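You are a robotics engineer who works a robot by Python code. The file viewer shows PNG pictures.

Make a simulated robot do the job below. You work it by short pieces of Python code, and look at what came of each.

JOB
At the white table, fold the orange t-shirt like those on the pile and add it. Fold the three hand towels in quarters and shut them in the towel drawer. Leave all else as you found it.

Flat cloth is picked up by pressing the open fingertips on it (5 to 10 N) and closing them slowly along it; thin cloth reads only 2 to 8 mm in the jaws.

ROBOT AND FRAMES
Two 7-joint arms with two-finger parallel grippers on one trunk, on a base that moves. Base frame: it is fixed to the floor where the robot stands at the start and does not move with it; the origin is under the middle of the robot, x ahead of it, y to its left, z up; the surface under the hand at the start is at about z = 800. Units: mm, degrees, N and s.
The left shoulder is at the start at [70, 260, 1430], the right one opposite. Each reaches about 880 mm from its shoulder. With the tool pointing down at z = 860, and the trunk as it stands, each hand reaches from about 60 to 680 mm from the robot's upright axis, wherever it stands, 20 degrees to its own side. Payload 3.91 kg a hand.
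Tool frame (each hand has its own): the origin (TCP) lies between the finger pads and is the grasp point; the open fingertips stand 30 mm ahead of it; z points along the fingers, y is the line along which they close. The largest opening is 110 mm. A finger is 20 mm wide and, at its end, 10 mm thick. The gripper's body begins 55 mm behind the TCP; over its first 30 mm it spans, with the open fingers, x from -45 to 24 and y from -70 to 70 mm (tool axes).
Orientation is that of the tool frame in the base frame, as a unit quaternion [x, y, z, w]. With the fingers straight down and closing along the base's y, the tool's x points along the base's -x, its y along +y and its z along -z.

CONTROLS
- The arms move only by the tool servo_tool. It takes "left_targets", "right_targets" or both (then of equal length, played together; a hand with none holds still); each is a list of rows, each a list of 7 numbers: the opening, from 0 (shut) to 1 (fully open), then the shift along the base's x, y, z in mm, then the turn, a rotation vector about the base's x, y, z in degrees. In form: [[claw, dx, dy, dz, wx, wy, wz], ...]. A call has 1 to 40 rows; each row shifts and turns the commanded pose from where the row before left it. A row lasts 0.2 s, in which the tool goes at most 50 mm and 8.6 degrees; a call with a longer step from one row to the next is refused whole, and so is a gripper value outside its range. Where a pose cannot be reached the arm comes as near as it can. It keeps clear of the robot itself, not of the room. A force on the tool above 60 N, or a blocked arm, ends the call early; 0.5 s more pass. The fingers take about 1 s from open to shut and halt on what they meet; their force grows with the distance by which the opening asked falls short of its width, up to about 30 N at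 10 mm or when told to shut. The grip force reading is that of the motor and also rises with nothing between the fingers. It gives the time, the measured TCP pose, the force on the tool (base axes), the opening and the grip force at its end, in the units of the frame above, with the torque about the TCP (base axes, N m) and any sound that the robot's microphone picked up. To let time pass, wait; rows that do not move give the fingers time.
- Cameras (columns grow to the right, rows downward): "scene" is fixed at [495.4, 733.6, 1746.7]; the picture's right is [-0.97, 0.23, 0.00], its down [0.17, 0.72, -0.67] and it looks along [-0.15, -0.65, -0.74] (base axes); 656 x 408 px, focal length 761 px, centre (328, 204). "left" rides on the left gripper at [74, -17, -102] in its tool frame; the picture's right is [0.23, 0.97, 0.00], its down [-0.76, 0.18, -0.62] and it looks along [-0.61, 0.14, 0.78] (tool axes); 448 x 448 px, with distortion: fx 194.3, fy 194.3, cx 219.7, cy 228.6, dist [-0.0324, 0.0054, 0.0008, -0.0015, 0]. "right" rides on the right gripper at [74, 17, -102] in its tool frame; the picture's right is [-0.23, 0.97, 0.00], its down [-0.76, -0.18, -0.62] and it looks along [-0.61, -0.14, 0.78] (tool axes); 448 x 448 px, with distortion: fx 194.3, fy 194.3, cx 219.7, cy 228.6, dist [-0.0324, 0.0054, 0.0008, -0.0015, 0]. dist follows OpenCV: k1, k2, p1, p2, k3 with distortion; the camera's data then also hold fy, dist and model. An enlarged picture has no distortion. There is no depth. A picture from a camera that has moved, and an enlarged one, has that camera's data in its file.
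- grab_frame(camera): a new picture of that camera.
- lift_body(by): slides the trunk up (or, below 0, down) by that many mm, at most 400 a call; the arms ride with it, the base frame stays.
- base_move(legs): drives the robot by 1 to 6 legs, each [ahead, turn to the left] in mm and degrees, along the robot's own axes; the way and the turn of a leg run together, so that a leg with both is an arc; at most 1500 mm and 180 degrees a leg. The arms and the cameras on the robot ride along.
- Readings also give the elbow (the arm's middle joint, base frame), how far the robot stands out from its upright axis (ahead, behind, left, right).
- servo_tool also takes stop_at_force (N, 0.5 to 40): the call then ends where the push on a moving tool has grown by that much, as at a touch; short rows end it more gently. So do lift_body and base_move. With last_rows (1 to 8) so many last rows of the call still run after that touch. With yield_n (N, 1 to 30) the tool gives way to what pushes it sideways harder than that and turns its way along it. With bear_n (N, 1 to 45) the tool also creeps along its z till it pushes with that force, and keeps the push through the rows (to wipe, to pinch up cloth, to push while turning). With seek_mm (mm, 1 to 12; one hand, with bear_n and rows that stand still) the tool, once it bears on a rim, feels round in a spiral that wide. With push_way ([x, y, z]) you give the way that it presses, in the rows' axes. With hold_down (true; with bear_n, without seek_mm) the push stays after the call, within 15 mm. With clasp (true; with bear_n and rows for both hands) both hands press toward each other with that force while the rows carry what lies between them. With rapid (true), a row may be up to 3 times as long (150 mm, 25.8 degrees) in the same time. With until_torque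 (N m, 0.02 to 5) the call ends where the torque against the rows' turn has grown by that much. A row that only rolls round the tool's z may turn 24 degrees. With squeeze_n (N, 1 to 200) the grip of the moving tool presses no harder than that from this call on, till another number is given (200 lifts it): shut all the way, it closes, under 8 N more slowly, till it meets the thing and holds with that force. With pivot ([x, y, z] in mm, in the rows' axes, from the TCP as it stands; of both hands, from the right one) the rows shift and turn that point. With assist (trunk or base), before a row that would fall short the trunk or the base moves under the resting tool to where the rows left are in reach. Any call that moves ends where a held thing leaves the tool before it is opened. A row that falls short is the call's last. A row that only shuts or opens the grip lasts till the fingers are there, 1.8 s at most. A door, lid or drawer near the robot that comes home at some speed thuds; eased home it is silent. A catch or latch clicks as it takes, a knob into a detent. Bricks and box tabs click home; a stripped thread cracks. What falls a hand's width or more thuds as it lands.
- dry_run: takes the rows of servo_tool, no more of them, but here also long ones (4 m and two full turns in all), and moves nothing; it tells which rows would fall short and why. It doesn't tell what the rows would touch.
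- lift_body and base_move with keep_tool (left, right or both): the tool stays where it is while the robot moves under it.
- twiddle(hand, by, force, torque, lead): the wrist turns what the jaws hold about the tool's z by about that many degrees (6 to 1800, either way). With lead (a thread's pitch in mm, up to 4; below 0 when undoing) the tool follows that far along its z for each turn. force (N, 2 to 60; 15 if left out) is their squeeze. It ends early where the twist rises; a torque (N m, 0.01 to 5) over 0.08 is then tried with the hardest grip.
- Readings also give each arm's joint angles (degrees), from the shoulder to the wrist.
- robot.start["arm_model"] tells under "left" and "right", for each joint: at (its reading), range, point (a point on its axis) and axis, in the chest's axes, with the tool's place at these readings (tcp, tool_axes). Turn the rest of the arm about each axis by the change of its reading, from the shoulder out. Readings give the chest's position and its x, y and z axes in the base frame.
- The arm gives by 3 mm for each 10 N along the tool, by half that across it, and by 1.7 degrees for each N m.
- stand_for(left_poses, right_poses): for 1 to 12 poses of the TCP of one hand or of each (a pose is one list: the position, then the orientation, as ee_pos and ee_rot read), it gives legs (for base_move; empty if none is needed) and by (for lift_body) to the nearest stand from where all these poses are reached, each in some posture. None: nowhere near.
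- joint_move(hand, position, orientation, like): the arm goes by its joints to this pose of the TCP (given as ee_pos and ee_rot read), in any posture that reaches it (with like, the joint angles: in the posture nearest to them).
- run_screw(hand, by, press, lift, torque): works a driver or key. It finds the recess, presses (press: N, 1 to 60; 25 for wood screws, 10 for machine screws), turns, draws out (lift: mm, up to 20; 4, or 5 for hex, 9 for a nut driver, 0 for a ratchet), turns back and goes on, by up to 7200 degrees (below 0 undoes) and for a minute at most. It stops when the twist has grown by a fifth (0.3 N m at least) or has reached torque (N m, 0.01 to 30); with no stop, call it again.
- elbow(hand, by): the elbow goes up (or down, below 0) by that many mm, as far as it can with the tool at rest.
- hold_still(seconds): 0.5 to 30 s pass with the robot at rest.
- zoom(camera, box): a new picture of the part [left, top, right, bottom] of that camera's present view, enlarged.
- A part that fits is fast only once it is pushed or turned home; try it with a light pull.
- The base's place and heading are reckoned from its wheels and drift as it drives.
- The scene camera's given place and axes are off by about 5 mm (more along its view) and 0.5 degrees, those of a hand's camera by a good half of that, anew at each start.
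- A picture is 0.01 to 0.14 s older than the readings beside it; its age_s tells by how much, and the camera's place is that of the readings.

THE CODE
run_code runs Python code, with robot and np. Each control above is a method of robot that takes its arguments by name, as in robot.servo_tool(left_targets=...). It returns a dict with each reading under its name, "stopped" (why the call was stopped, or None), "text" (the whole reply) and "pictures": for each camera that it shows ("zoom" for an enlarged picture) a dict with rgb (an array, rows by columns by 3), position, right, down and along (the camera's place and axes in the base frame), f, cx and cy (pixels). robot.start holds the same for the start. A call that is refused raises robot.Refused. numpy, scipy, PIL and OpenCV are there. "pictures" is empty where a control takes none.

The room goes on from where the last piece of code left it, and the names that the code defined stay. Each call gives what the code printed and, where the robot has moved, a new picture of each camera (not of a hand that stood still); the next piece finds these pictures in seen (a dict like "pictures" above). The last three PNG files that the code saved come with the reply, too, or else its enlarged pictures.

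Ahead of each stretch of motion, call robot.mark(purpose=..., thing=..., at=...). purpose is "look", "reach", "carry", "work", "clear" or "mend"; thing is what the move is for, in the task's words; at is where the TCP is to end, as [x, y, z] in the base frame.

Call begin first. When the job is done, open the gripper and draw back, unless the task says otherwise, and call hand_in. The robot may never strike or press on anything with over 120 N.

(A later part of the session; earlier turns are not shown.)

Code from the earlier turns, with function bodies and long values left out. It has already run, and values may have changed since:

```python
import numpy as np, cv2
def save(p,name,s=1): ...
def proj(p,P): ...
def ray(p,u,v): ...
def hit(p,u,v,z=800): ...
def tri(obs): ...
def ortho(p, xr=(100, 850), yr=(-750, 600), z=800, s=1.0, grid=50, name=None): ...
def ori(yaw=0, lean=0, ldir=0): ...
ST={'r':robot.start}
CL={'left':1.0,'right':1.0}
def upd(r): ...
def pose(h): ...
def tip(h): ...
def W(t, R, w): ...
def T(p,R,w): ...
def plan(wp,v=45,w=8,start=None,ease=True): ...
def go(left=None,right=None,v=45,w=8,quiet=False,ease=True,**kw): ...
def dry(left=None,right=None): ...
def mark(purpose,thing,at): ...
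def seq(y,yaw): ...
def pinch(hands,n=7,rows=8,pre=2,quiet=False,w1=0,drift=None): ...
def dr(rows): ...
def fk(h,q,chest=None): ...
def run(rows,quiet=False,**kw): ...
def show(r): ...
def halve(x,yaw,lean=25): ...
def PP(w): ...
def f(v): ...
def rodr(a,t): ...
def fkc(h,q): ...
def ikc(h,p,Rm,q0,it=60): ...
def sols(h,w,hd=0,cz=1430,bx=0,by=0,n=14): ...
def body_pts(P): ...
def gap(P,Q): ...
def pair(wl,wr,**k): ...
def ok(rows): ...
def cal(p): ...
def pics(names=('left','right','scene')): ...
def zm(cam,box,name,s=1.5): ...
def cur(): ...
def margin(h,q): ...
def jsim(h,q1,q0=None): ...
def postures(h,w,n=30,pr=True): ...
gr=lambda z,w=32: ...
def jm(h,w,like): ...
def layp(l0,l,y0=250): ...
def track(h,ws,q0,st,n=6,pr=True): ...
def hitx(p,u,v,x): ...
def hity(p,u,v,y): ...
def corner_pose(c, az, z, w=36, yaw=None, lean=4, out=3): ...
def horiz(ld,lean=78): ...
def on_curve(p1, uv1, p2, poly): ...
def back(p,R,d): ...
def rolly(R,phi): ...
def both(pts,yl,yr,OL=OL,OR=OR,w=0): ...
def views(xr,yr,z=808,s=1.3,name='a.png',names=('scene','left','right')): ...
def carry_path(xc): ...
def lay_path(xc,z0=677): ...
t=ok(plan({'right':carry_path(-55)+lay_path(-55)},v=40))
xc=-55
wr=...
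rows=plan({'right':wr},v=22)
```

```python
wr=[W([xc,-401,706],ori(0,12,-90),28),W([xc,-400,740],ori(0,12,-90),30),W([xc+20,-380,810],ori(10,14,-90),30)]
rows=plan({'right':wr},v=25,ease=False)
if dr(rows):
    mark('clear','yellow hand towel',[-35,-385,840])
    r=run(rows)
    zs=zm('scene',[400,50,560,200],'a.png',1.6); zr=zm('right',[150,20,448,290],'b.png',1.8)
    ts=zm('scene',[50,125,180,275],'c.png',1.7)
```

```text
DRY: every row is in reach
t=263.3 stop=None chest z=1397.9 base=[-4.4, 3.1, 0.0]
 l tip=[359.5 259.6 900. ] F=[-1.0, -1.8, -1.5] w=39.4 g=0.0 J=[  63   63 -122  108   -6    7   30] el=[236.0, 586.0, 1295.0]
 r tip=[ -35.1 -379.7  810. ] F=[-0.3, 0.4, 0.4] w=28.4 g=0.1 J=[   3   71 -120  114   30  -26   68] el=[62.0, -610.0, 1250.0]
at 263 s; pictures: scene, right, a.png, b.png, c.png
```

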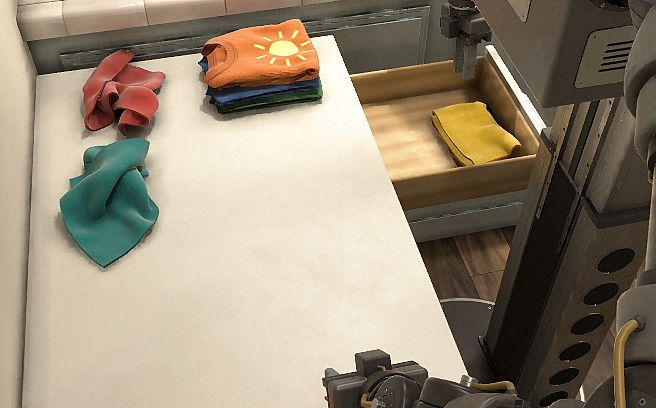

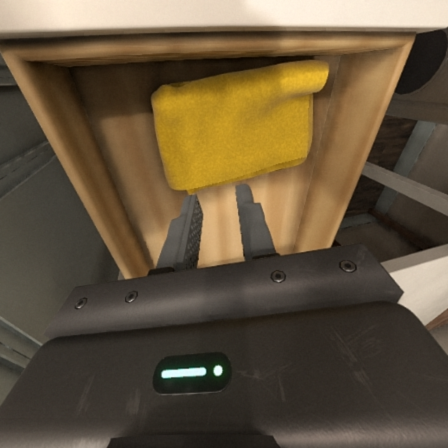

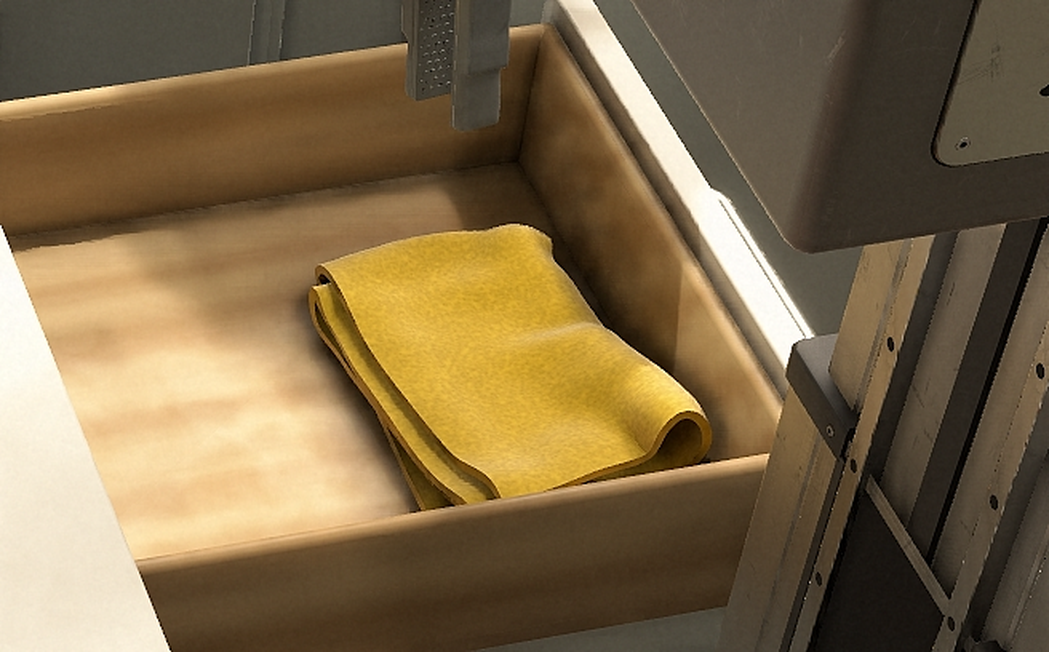

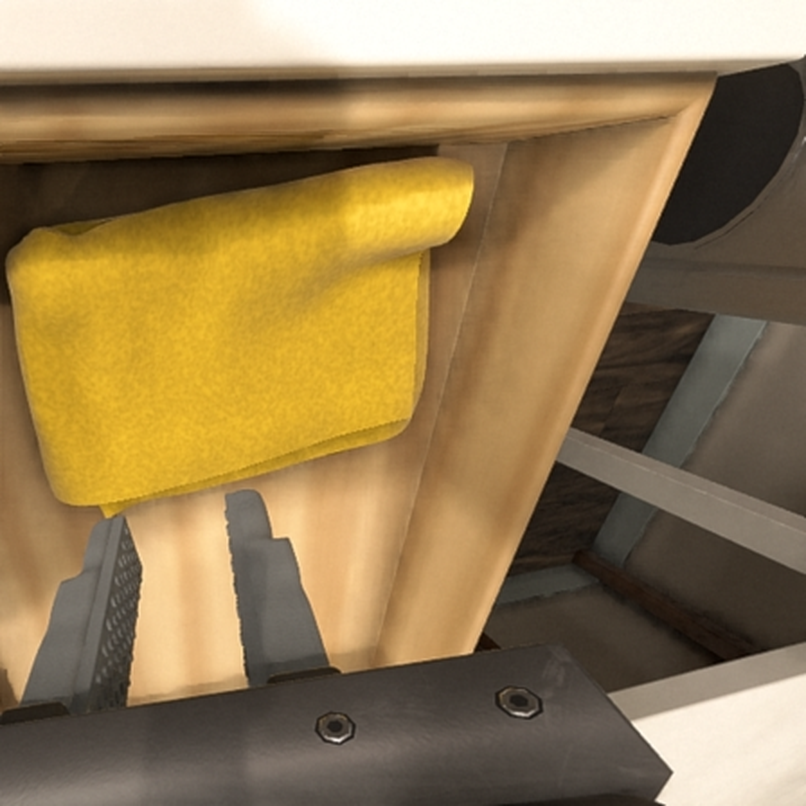

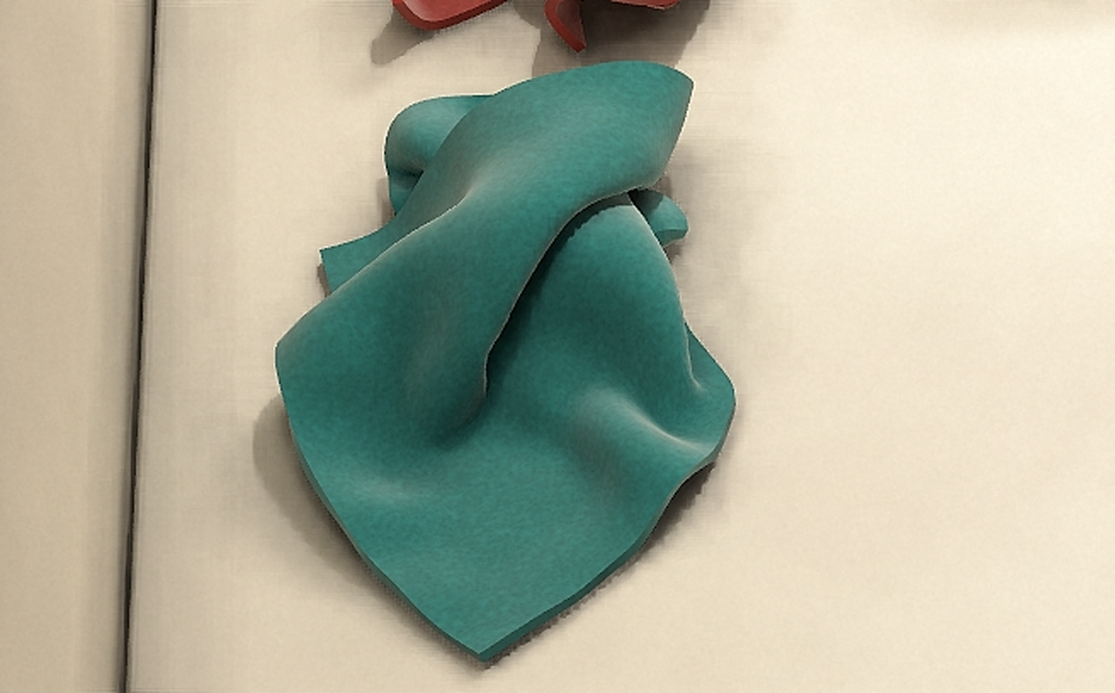

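```python
c=hit(ts,481/1.7,654/1.7,804); e1=hit(ts,400/1.7,595/1.7,804); e2=hit(ts,570/1.7,597/1.7,804); print(c,e1,e2)
a1=np.degrees(np.arctan2(*(e1-c)[[1,0]])); a2=np.degrees(np.arctan2(*(e2-c)[[1,0]])); print(a1,a2)
for cz in (1280,1240,1200):
    st=dict(cur(),cz=cz); S=sols('right',W([673,-80,802],ori(180),0),n=12,**st); S.sort(key=lambda s:s[0][2]); print(cz,[tuple(s[0].round().astype(int).tolist()) for s in S[::2]])
```

```text
[671.4 -57.6 804. ] [697.6 -89.9 804. ] [640.9 -75.8 804. ]
-50.952918623390374 -149.1745719763558
1280 [(65, -11, -17, 7, -32, -69, -132), (65, -11, -17, 8, -32, -69, -132), (64, -11, -17, 9, -33, -70, -132), (60, -10, -15, 17, -31, -75, -134), (58, -18, -4, 20, 28, -77, 170)]
1240 [(70, -10, -22, 4, -49, -66, -117), (61, -20, -3, 21, 47, -80, 152)]
1200 [(88, -13, -145, 32, -51, 42, -28), (84, -17, -144, 18, -60, 45, -40), (84, -16, -144, 19, -60, 45, -39), (84, -16, -143, 21, -60, 44, -38), (64, -9, -8, 24, -58, -86, -111), (63, -21, -6, 23, 58, -86, 143)]
at 263 s; pictures: none, as the robot has not moved
```

```python
mark('reach','teal hand towel',[668,-80,835])
r=upd(robot.base_move(legs=[[120,0]])); show(r)
def tipcheck(h,name='a.png'):
    p,R=pose(h); w=ST['r'][h+'_width']; sc=pics(['scene'])['scene']; c=proj(sc,tip(h))
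    z=cal(robot.zoom(camera='scene',box=[max(0,c[0]-40),max(0,c[1]-30),c[0]+40,c[1]+30])['pictures']['zoom']); im=z['rgb'].copy()
    for sg in (1,-1):
        for xx in (-10,10):
            u=proj(z,p+R.apply([xx,sg*w/2,30])); cv2.circle(im,(int(u[0]),int(u[1])),3,(255,0,0),-1)
    save(im,name,1.3)
tipcheck('right')
```

```text
t=264.7 stop=None chest z=1398.0 base=[122.1, -0.4, -0.3]
 l tip=[481.3 260.  901. ] F=[-1.1, -2.1, -1.7] w=39.4 g=0.1 J=[  63   63 -122  108   -6    7   30] el=[359.9, 586.0, 1295.0]
 r tip=[  87.4 -380.2  809.5] F=[-0.4, 0.3, 0.1] w=28.4 g=0.0 J=[   3   71 -120  114   30  -26   69] el=[186.0, -610.0, 1250.0]
at 265 s; pictures: scene, right, left, a.png
```

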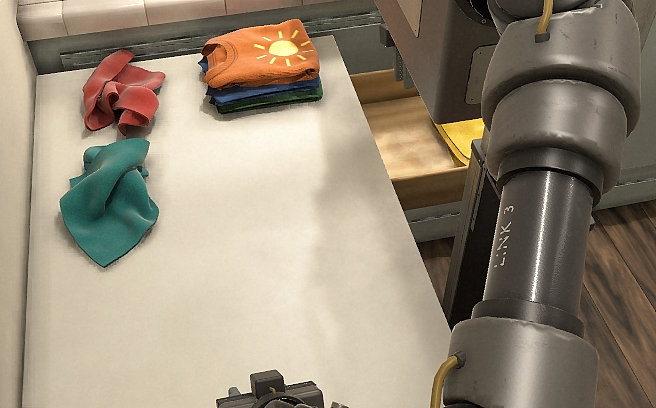

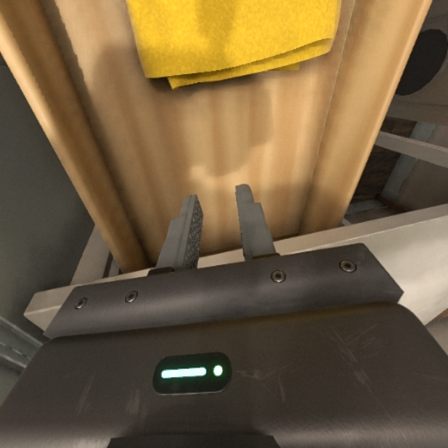

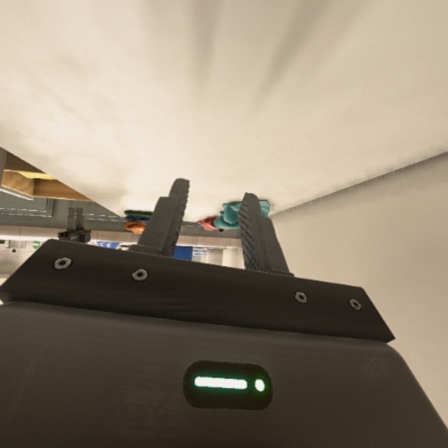

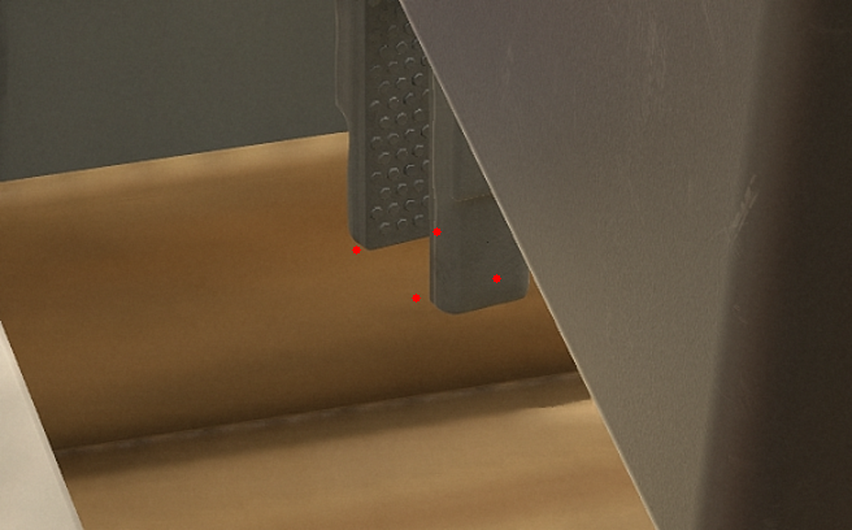

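```python
wpre,u=corner_pose(c,-100,860,w=52,yaw=170); wdn,u=corner_pose(c,-100,803,w=52,yaw=170)
for l in (25,35,15):
    wr=[W([110,-320,870],ori(35,l,-90),36),W([300,-230,890],ori(90,l,-90),44),W([540,-120,890],ori(145,10,-90),52),wpre]
    t=ok(plan({'right':wr+[wdn]},v=45)); print(t[:200])
    if t.startswith('every'):
        r=go(right=wr)
        zr=zm('right',[120,60,340,280],'a.png',2)
        ortho(zr,xr=(600,740),yr=(-160,-20),s=5,z=804,grid=10,name='b.png'); break
```

```text
every row is in reach
t=269.5 stop=None chest z=1397.6 base=[122.3, -0.4, -0.3]
 l tip=[483.8 260.2 900.1] F=[-0.8, -2.1, -1.8] w=39.4 g=0.1 J=[  63   63 -122  108   -6    7   30] el=[359.9, 586.0, 1295.0]
 r tip=[670.4 -79.8 860. ] F=[0.0, 0.1, 0.7] w=50.4 g=0.0 J=[  75   -2 -120   57  -61    1  -16] el=[554.0, -217.0, 1282.0]
at 270 s; pictures: scene, right, a.png, b.png
```

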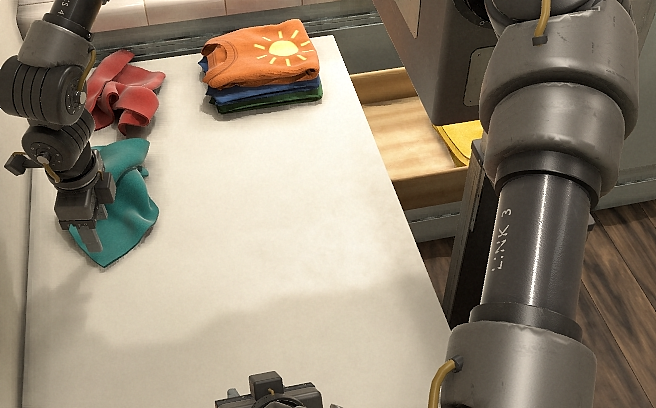

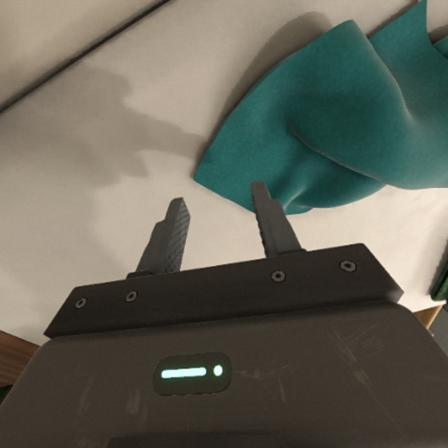

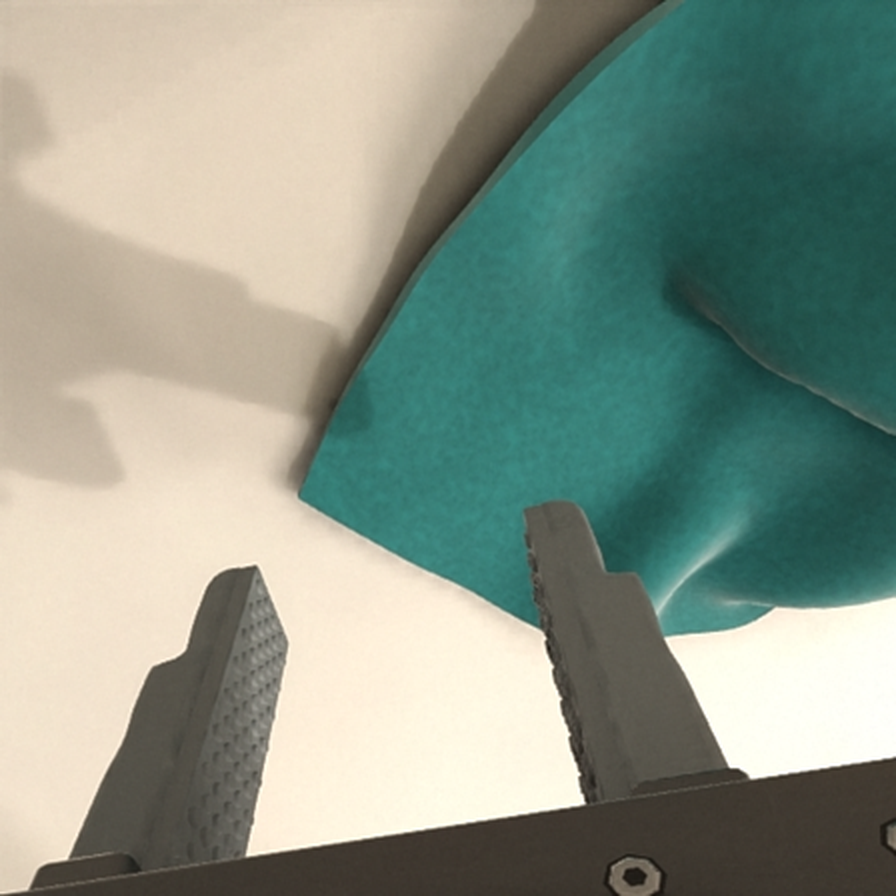

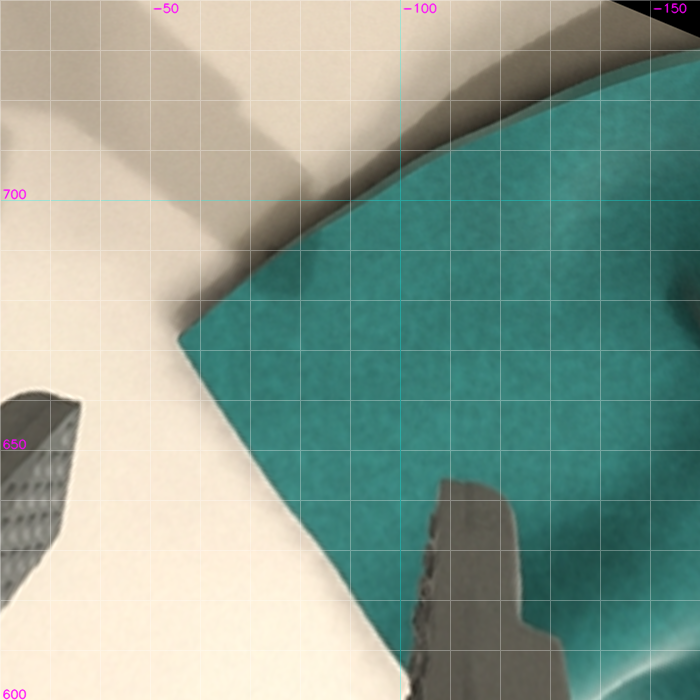

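```python
def flat_pinch(h,u,n=8,c1=13,pre=3,rows=9,push=1.0):
    c0=CL[h]; d=np.r_[u,0]*push*(c0*110-c1)/2/rows
    r=run({h:[[c0,0,0,0,0,0,0]]*pre+[[c0+(c1/110-c0)*(i+1)/rows,*d,0,0,0] for i in range(rows)]},quiet=True,bear_n=n)
    if r['bad']: return r
    return run({h:[[c1/110,0,0,3,0,0,0],[0,0,0,0,0,0,0],[0,0,0,0,0,0,0]]})
wdn,u=corner_pose([672,-55.5],-99,805,w=52,yaw=171,lean=3.5)
r=go(right=[wdn],v=22,quiet=True)
r=flat_pinch('right',u)
zr=zm('right',[150,120,290,260],'a.png',2); zs=zm('scene',[60,200,160,280],'b.png',1.3)
```

```text
t=275.2 stop=None chest z=1397.6 base=[122.3, -0.4, -0.3]
 l tip=[483.6 260.2 900.1] F=[-0.8, -2.0, -1.5] w=39.4 g=0.0 J=[  63   63 -122  108   -6    7   30] el=[359.9, 586.0, 1295.0]
 r tip=[665.1 -98.  803.4] F=[-0.5, -0.7, 3.4] w=4.3 g=30.1 J=[  68   -3 -124   48  -55    2  -22] el=[538.0, -214.0, 1242.0]
   left_mean force : [-0.92, -2.11, -1.49]
   right_mean force : [-0.5, -0.52, 3.31]
at 275 s; pictures: scene, right, a.png, b.png
```

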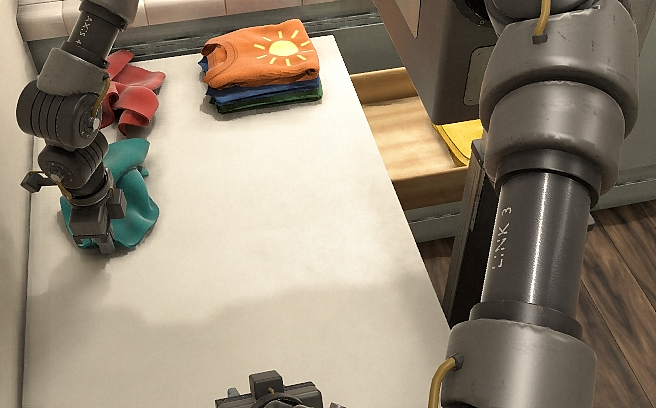

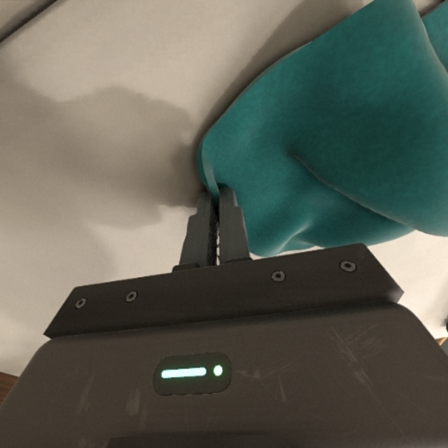

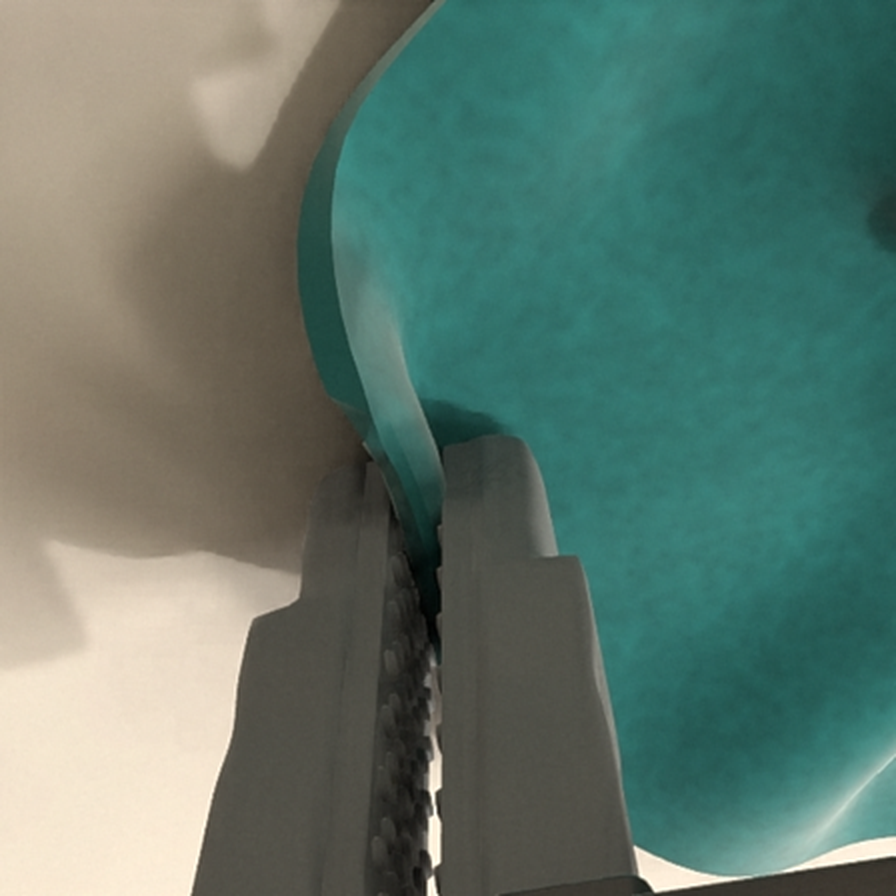

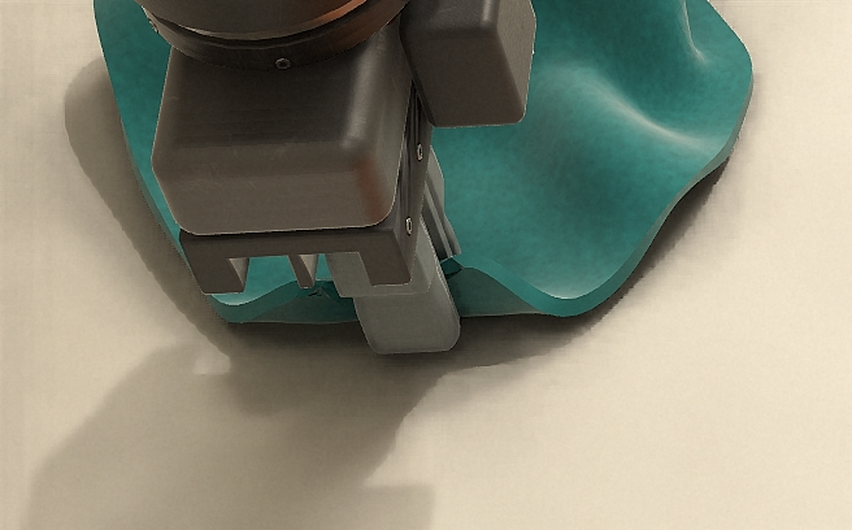

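```python
wr=[W([655,-95,890],ori(171,5,-90),0),W([610,-60,1080],ori(175,22,-90),0),W([570,-15,1265],ori(180,35,-90),0)]
rows=plan({'right':wr},v=36)
if dr(rows):
    mark('work','teal hand towel',[570,-32,1290])
    r=run(rows)
    zs=zm('scene',[20,0,260,310],'a.png',1.6)
    zr=zm('right',[170,30,400,260],'b.png',2)
```

```text
DRY: every row is in reach
t=278.8 stop=None chest z=1397.4 base=[122.3, -0.4, -0.3]
 l tip=[483.9 260.1 899.9] F=[-0.9, -1.9, -1.5] w=39.4 g=0.1 J=[  63   63 -122  108   -7    7   30] el=[359.9, 586.0, 1295.0]
 r tip=[ 569.5  -14.8 1264.8] F=[0.0, 0.9, -0.2] w=4.1 g=30.0 J=[105  29 -87 120 -56  13  10] el=[527.0, -418.0, 1489.0]
at 280 s; pictures: scene, right, a.png, b.png
```

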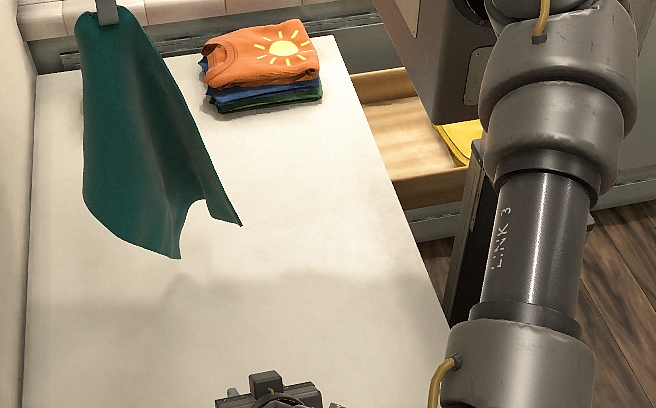

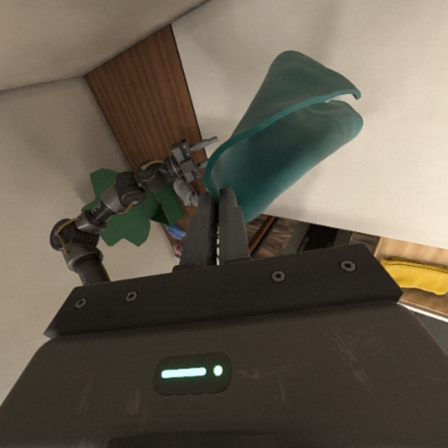

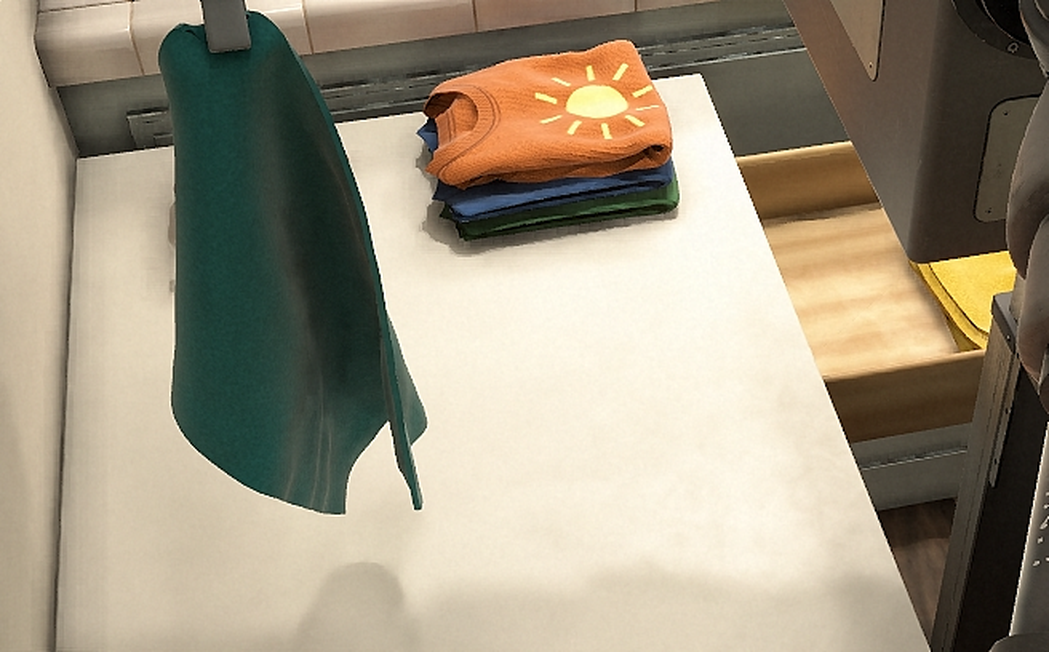

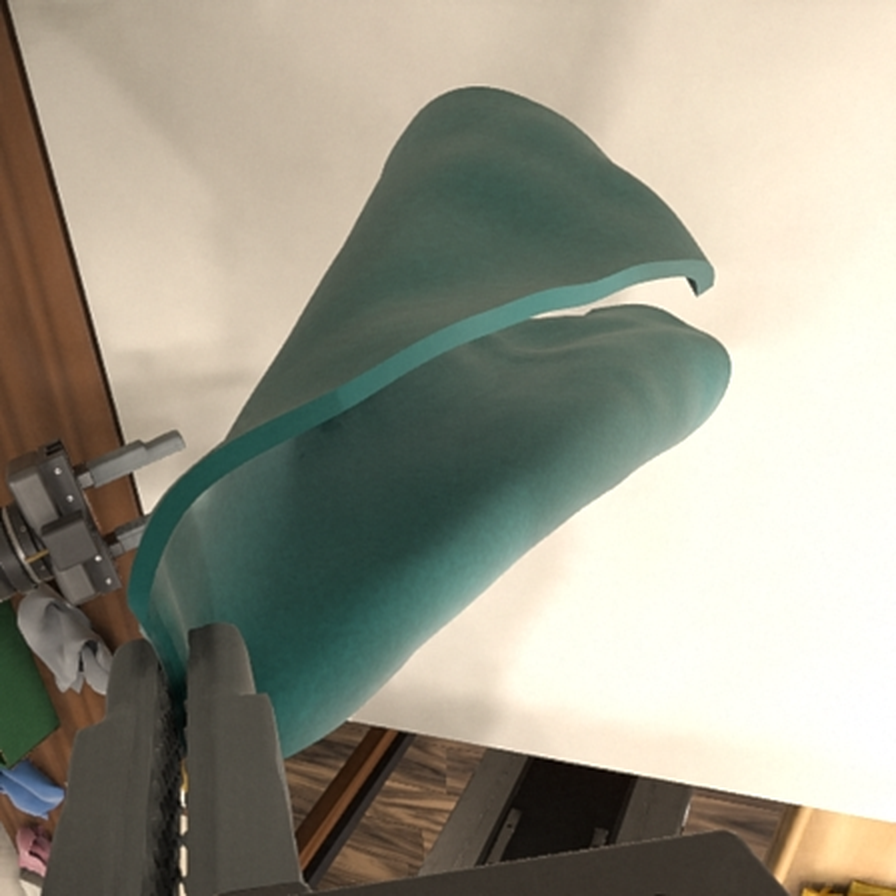

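```python
wr=[W([570,-15,1268],ori(145,35,-90),0),W([570,-15,1270],ori(115,35,-90),0)]
wl=[W([500,235,930],ori(-84,55,96),44),W([520,200,960],horiz(108,70),44)]
rows=plan({'left':wl,'right':wr},v=25,w=5)
if dr(rows):
    mark('reach','teal hand towel',[545,90,945])
    r=run(rows,quiet=True); r=upd(robot.hold_still(seconds=1.5)); show(r)
    zs=zm('scene',[40,110,260,340],'a.png',1.6)
    zl=zm('left',[100,50,330,280],'b.png',2)
```

```text
DRY: every row is in reach
t=288.4 stop=None chest z=1397.6 base=[122.3, -0.4, -0.3]
 l tip=[519.9 199.9 959.8] F=[-2.1, -3.8, -2.1] w=42.5 g=0.0 J=[  50   62 -112  106   15   20   44] el=[343.0, 580.0, 1257.0]
 r tip=[ 570.6  -15.  1269.7] F=[-0.5, 0.5, 0.1] w=4.1 g=29.6 J=[102  30 -83 120 -60  13  74] el=[530.0, -420.0, 1476.0]
   left_mean force : [-2.19, -3.76, -2.15]
   right_mean force : [-0.43, 0.63, 0.15]
at 289 s; pictures: scene, right, left, a.png, b.png
```

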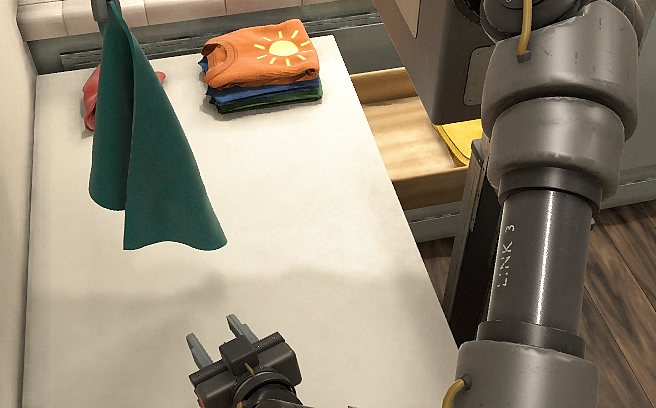

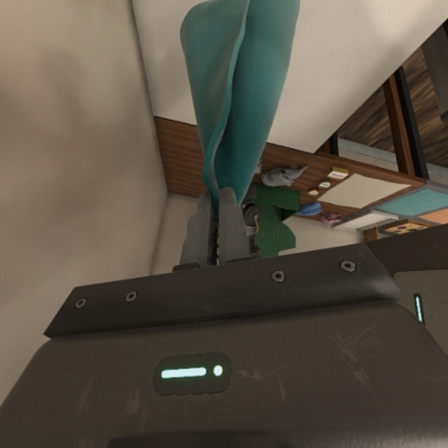

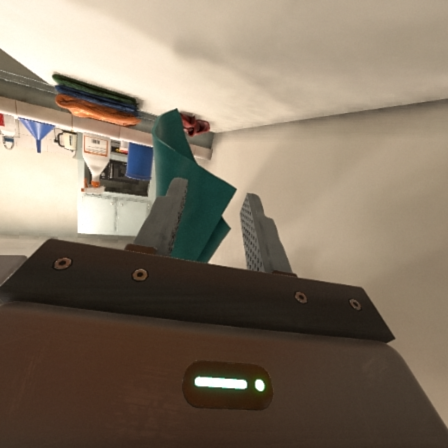

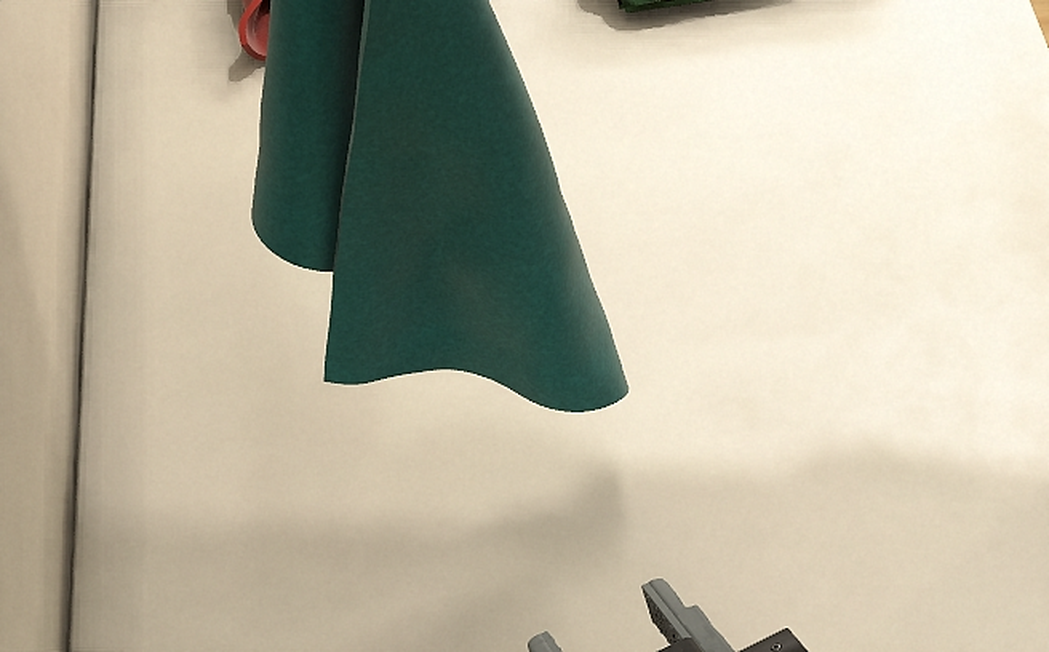

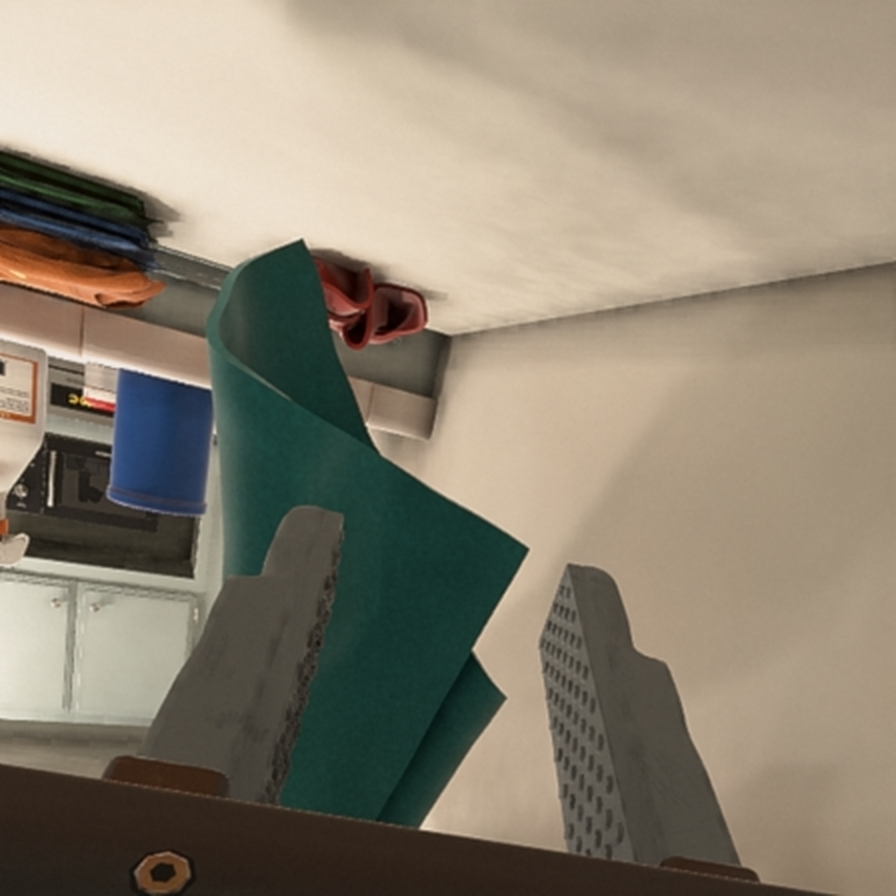

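```python
C,res=tri([(zs,325/1.6,381/1.6),(zl,528/2,549/2)]); print(C,res,np.linalg.norm(C-tip('right')))
le=[(528/2,549/2),(470/2,655/2),(380/2,815/2)]
for uv in [(330,310),(340,220),(355,100)]: print('long',on_curve(zs,(uv[0]/1.6,uv[1]/1.6),zl,le))
se=[(528/2,549/2),(450/2,498/2),(380/2,455/2),(290/2,400/2),(225/2,345/2)]
for uv in [(360,383),(400,374),(450,369)]: print('short',on_curve(zs,(uv[0]/1.6,uv[1]/1.6),zl,se))
print('other',tri([(zs,252/1.6,215/1.6),(zl,506/2,697/2)]))
```

```text
[623.7  41.5 965.9] [3.3, 3.3] 313.5660270106329
long (array([617.2,  29.1, 997.6]), 0.1)
long (array([ 602.1,   25.4, 1050.3]), 0.2)
long (array([ 583. ,   20.7, 1114.9]), 0.5)
short (array([610.9,  46.9, 963.9]), 0.1)
short (array([593. ,  39. , 956.6]), 0.1)
short (array([570.7,  34.5, 948.7]), 0.2)
other (array([ 642. ,   12.4, 1048.3]), [1.9, 1.9])
at 289 s; pictures: none, as the robot has not moved
```

```python
oL=horiz(94,72)
wr=[W([570,-15,1270],ori(198,35,-90),0)]
wl=[W(back([520,45,972],oL,95),oL,38)]
rows=plan({'left':wl,'right':wr},v=25,w=4.5)
if dr(rows):
    r=run(rows,quiet=True); r=upd(robot.hold_still(seconds=2.0)); show(r)
    zs=zm('scene',[90,130,270,310],'a.png',1.6)
    zl=zm('left',[120,80,320,280],'b.png',2)
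```

```text
DRY: every row is in reach
t=295.6 stop=None chest z=1398.4 base=[122.3, -0.4, -0.3]
 l tip=[ 513.1  135.5 1001.1] F=[-2.1, -3.0, -2.8] w=39.4 g=0.0 J=[  59   56 -114  109    4   23   44] el=[390.0, 558.0, 1268.0]
 r tip=[ 570.8  -15.2 1269.8] F=[-0.3, 0.7, 0.1] w=4.1 g=30.2 J=[106  30 -88 120 -56  14  -8] el=[526.0, -419.0, 1494.0]
   left_mean force : [-2.16, -3.15, -2.8]
   right_mean force : [-0.36, 0.75, 0.06]
at 296 s; pictures: scene, right, left, a.png, b.png
```

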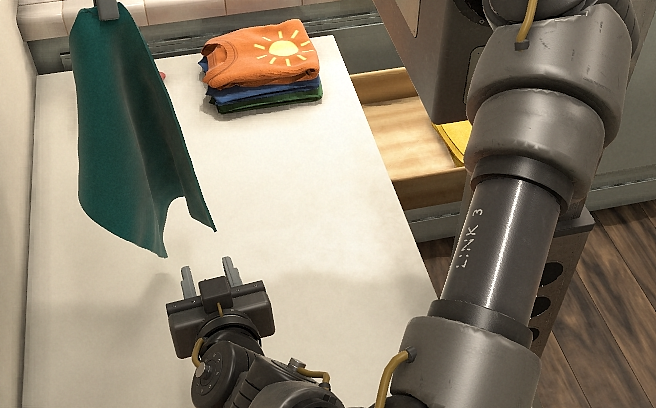

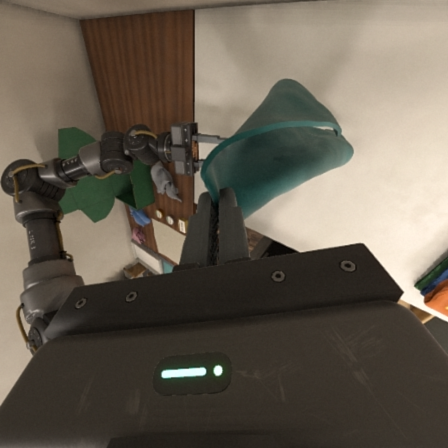

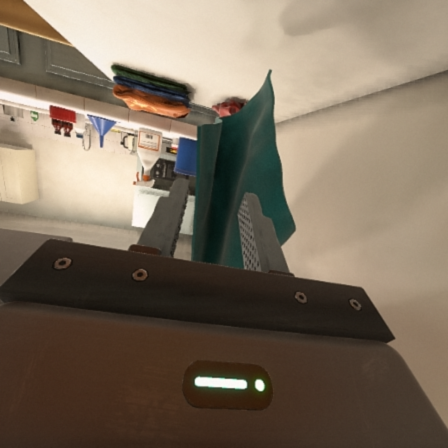

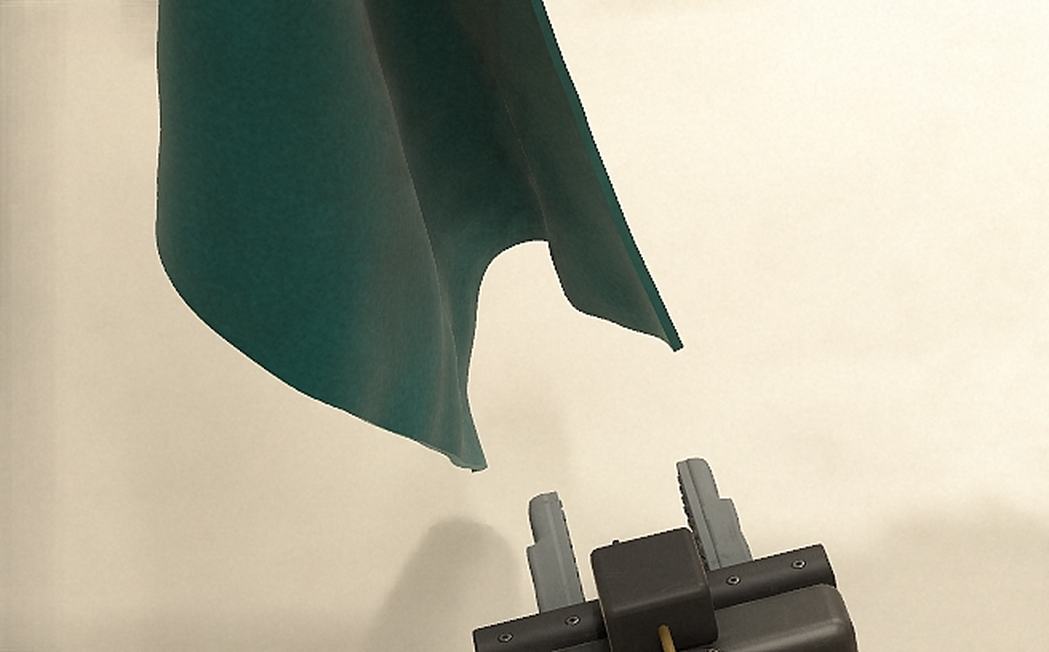

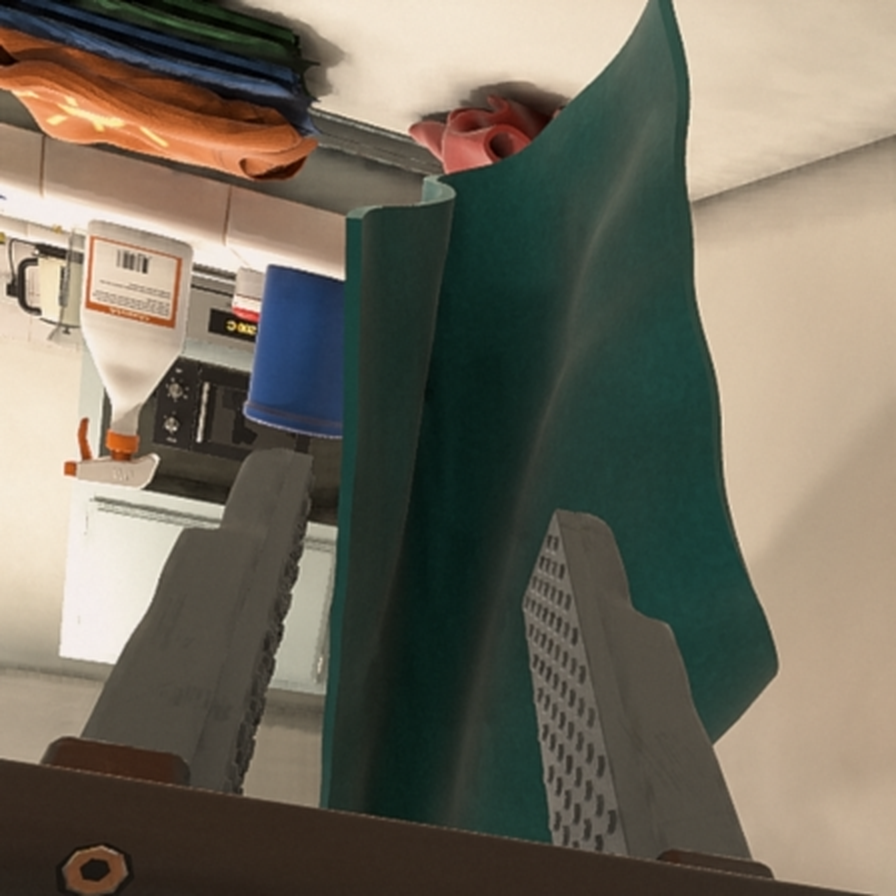

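```python
import inspect
C,e=tri([(zs,678/1.6,349/1.6),(zl,355/2,213/2)]); print('corner',C,e)
for a,b in [((620,325),(400,207)),((575,305),(445,195)),((548,242),(428,178)),((600,175),(352,400)),((540,5),(340,560))]:
    print(tri([(zs,a[0]/1.6,a[1]/1.6),(zl,b[0]/2,b[1]/2)]))
save(zs,'a.png',1.6); save(zl,'b.png',2)
P=pics(('scene','left','right'))
save(P['scene'],'c.png',1.8)
show(ST['r'])
```

```text
corner [487.2  22.6 940.9] [4.6, 4.6]
(array([504. ,  -1.9, 933. ]), [1.1, 1.1])
(array([519.8, -25.8, 922.9]), [0.6, 0.6])
(array([522.7, -75.4, 910.7]), [4.0, 4.0])
(array([501.6, -27. , 991.7]), [1.0, 1.0])
(array([ 511.2,  -56.1, 1055.7]), [0.5, 0.5])
t=295.6 stop=None chest z=1398.4 base=[122.3, -0.4, -0.3]
 l tip=[ 513.1  135.5 1001.1] F=[-2.1, -3.0, -2.8] w=39.4 g=0.0 J=[  59   56 -114  109    4   23   44] el=[390.0, 558.0, 1268.0]
 r tip=[ 570.8  -15.2 1269.8] F=[-0.3, 0.7, 0.1] w=4.1 g=30.2 J=[106  30 -88 120 -56  14  -8] el=[526.0, -419.0, 1494.0]
   left_mean force : [-2.16, -3.15, -2.8]
   right_mean force : [-0.36, 0.75, 0.06]
at 298 s; pictures: a.png, b.png, c.png
```

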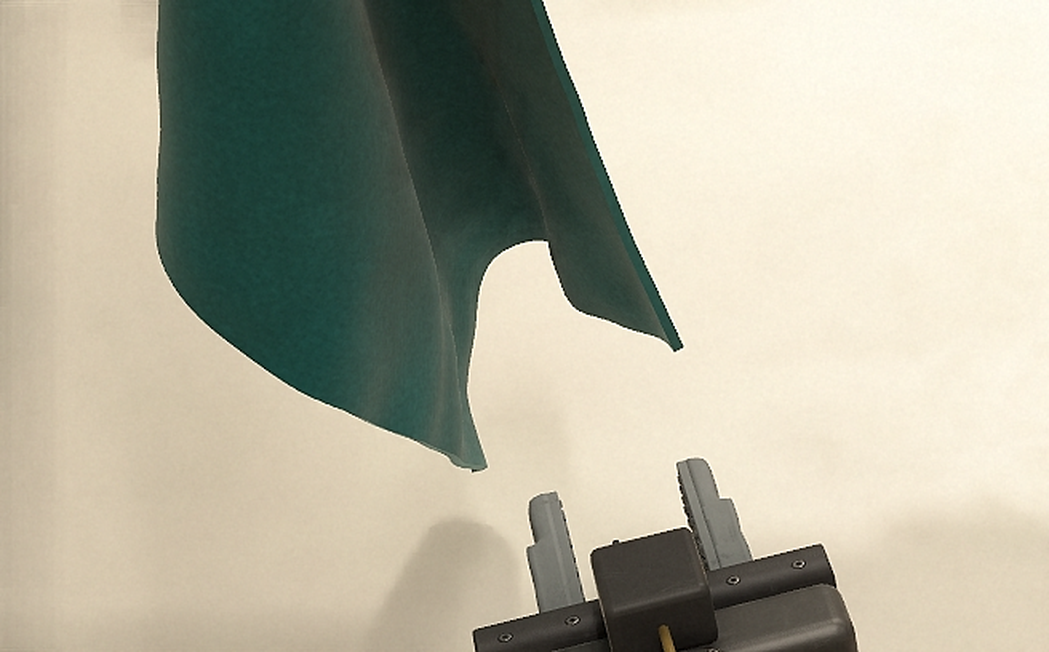

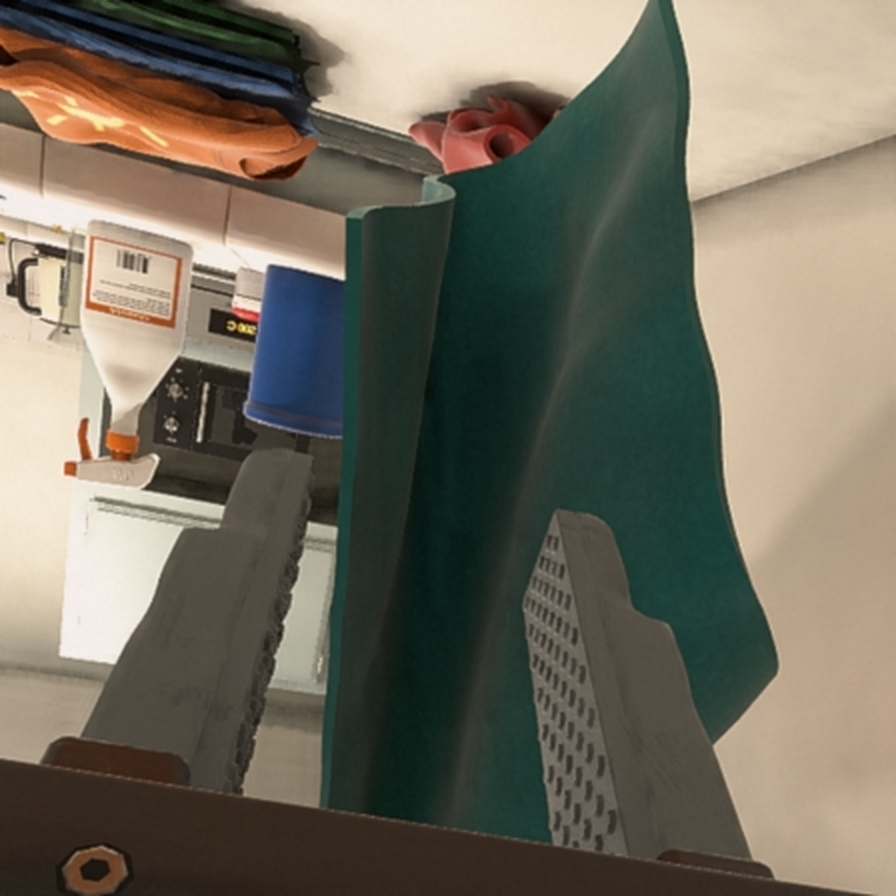

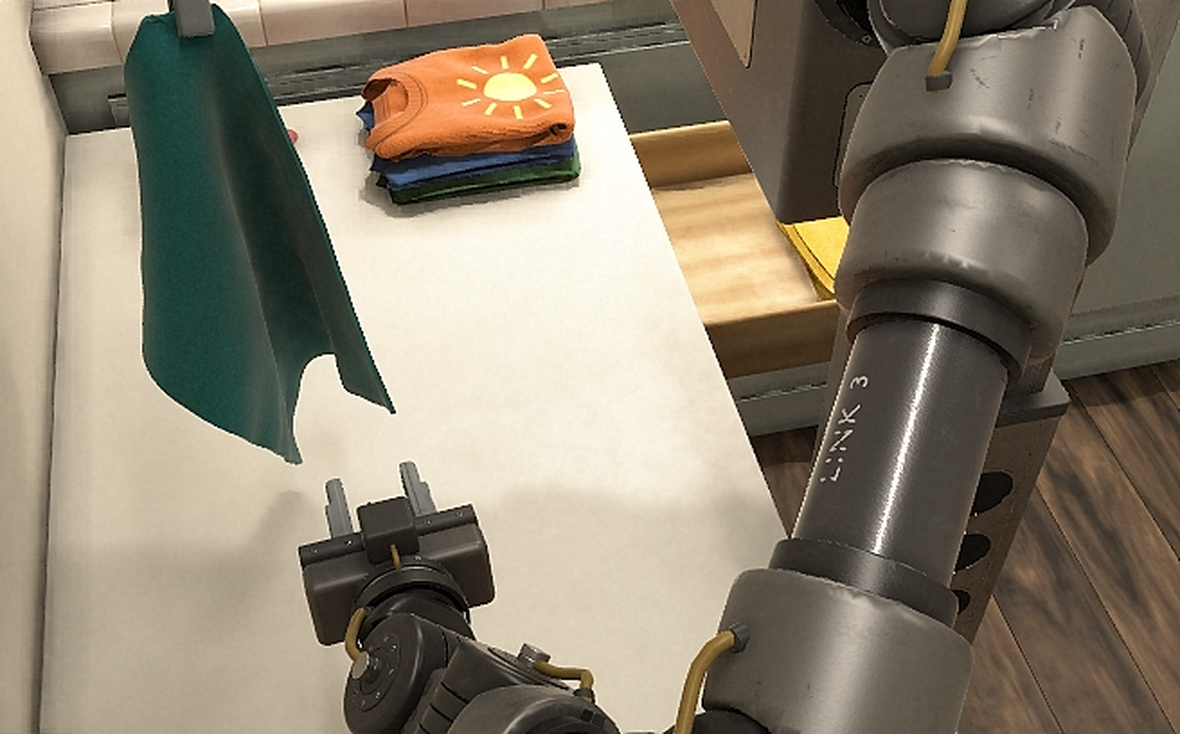

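```python
for uv in [(355,213),(400,207),(445,195),(428,178)]:
    print(uv,[np.round(hity(zl,uv[0]/2,uv[1]/2,y),1) for y in (22.6,-2,-26)])
print([np.round(hity(zs,678/1.6,349/1.6,y),1) for y in (22.6,)])
tipcheck('left','a.png')
zr=zm('right',[100,100,348,348],'b.png',2)
```

```text
(355, 213) [array([491.8,  22.6, 940.6]), array([492.4,  -2. , 937.7]), array([493.1, -26. , 934.8])]
(400, 207) [array([503.4,  22.6, 936.3]), array([505.2,  -2. , 933. ]), array([506.9, -26. , 929.7])]
(445, 195) [array([514.8,  22.6, 930.6]), array([517.6,  -2. , 926.6]), array([520.4, -26. , 922.8])]
(428, 178) [array([509.4,  22.6, 927.7]), array([511.7,  -2. , 923.5]), array([514. , -26. , 919.4])]
[array([482.6,  22.6, 941.2])]
at 298 s; pictures: a.png, b.png
```

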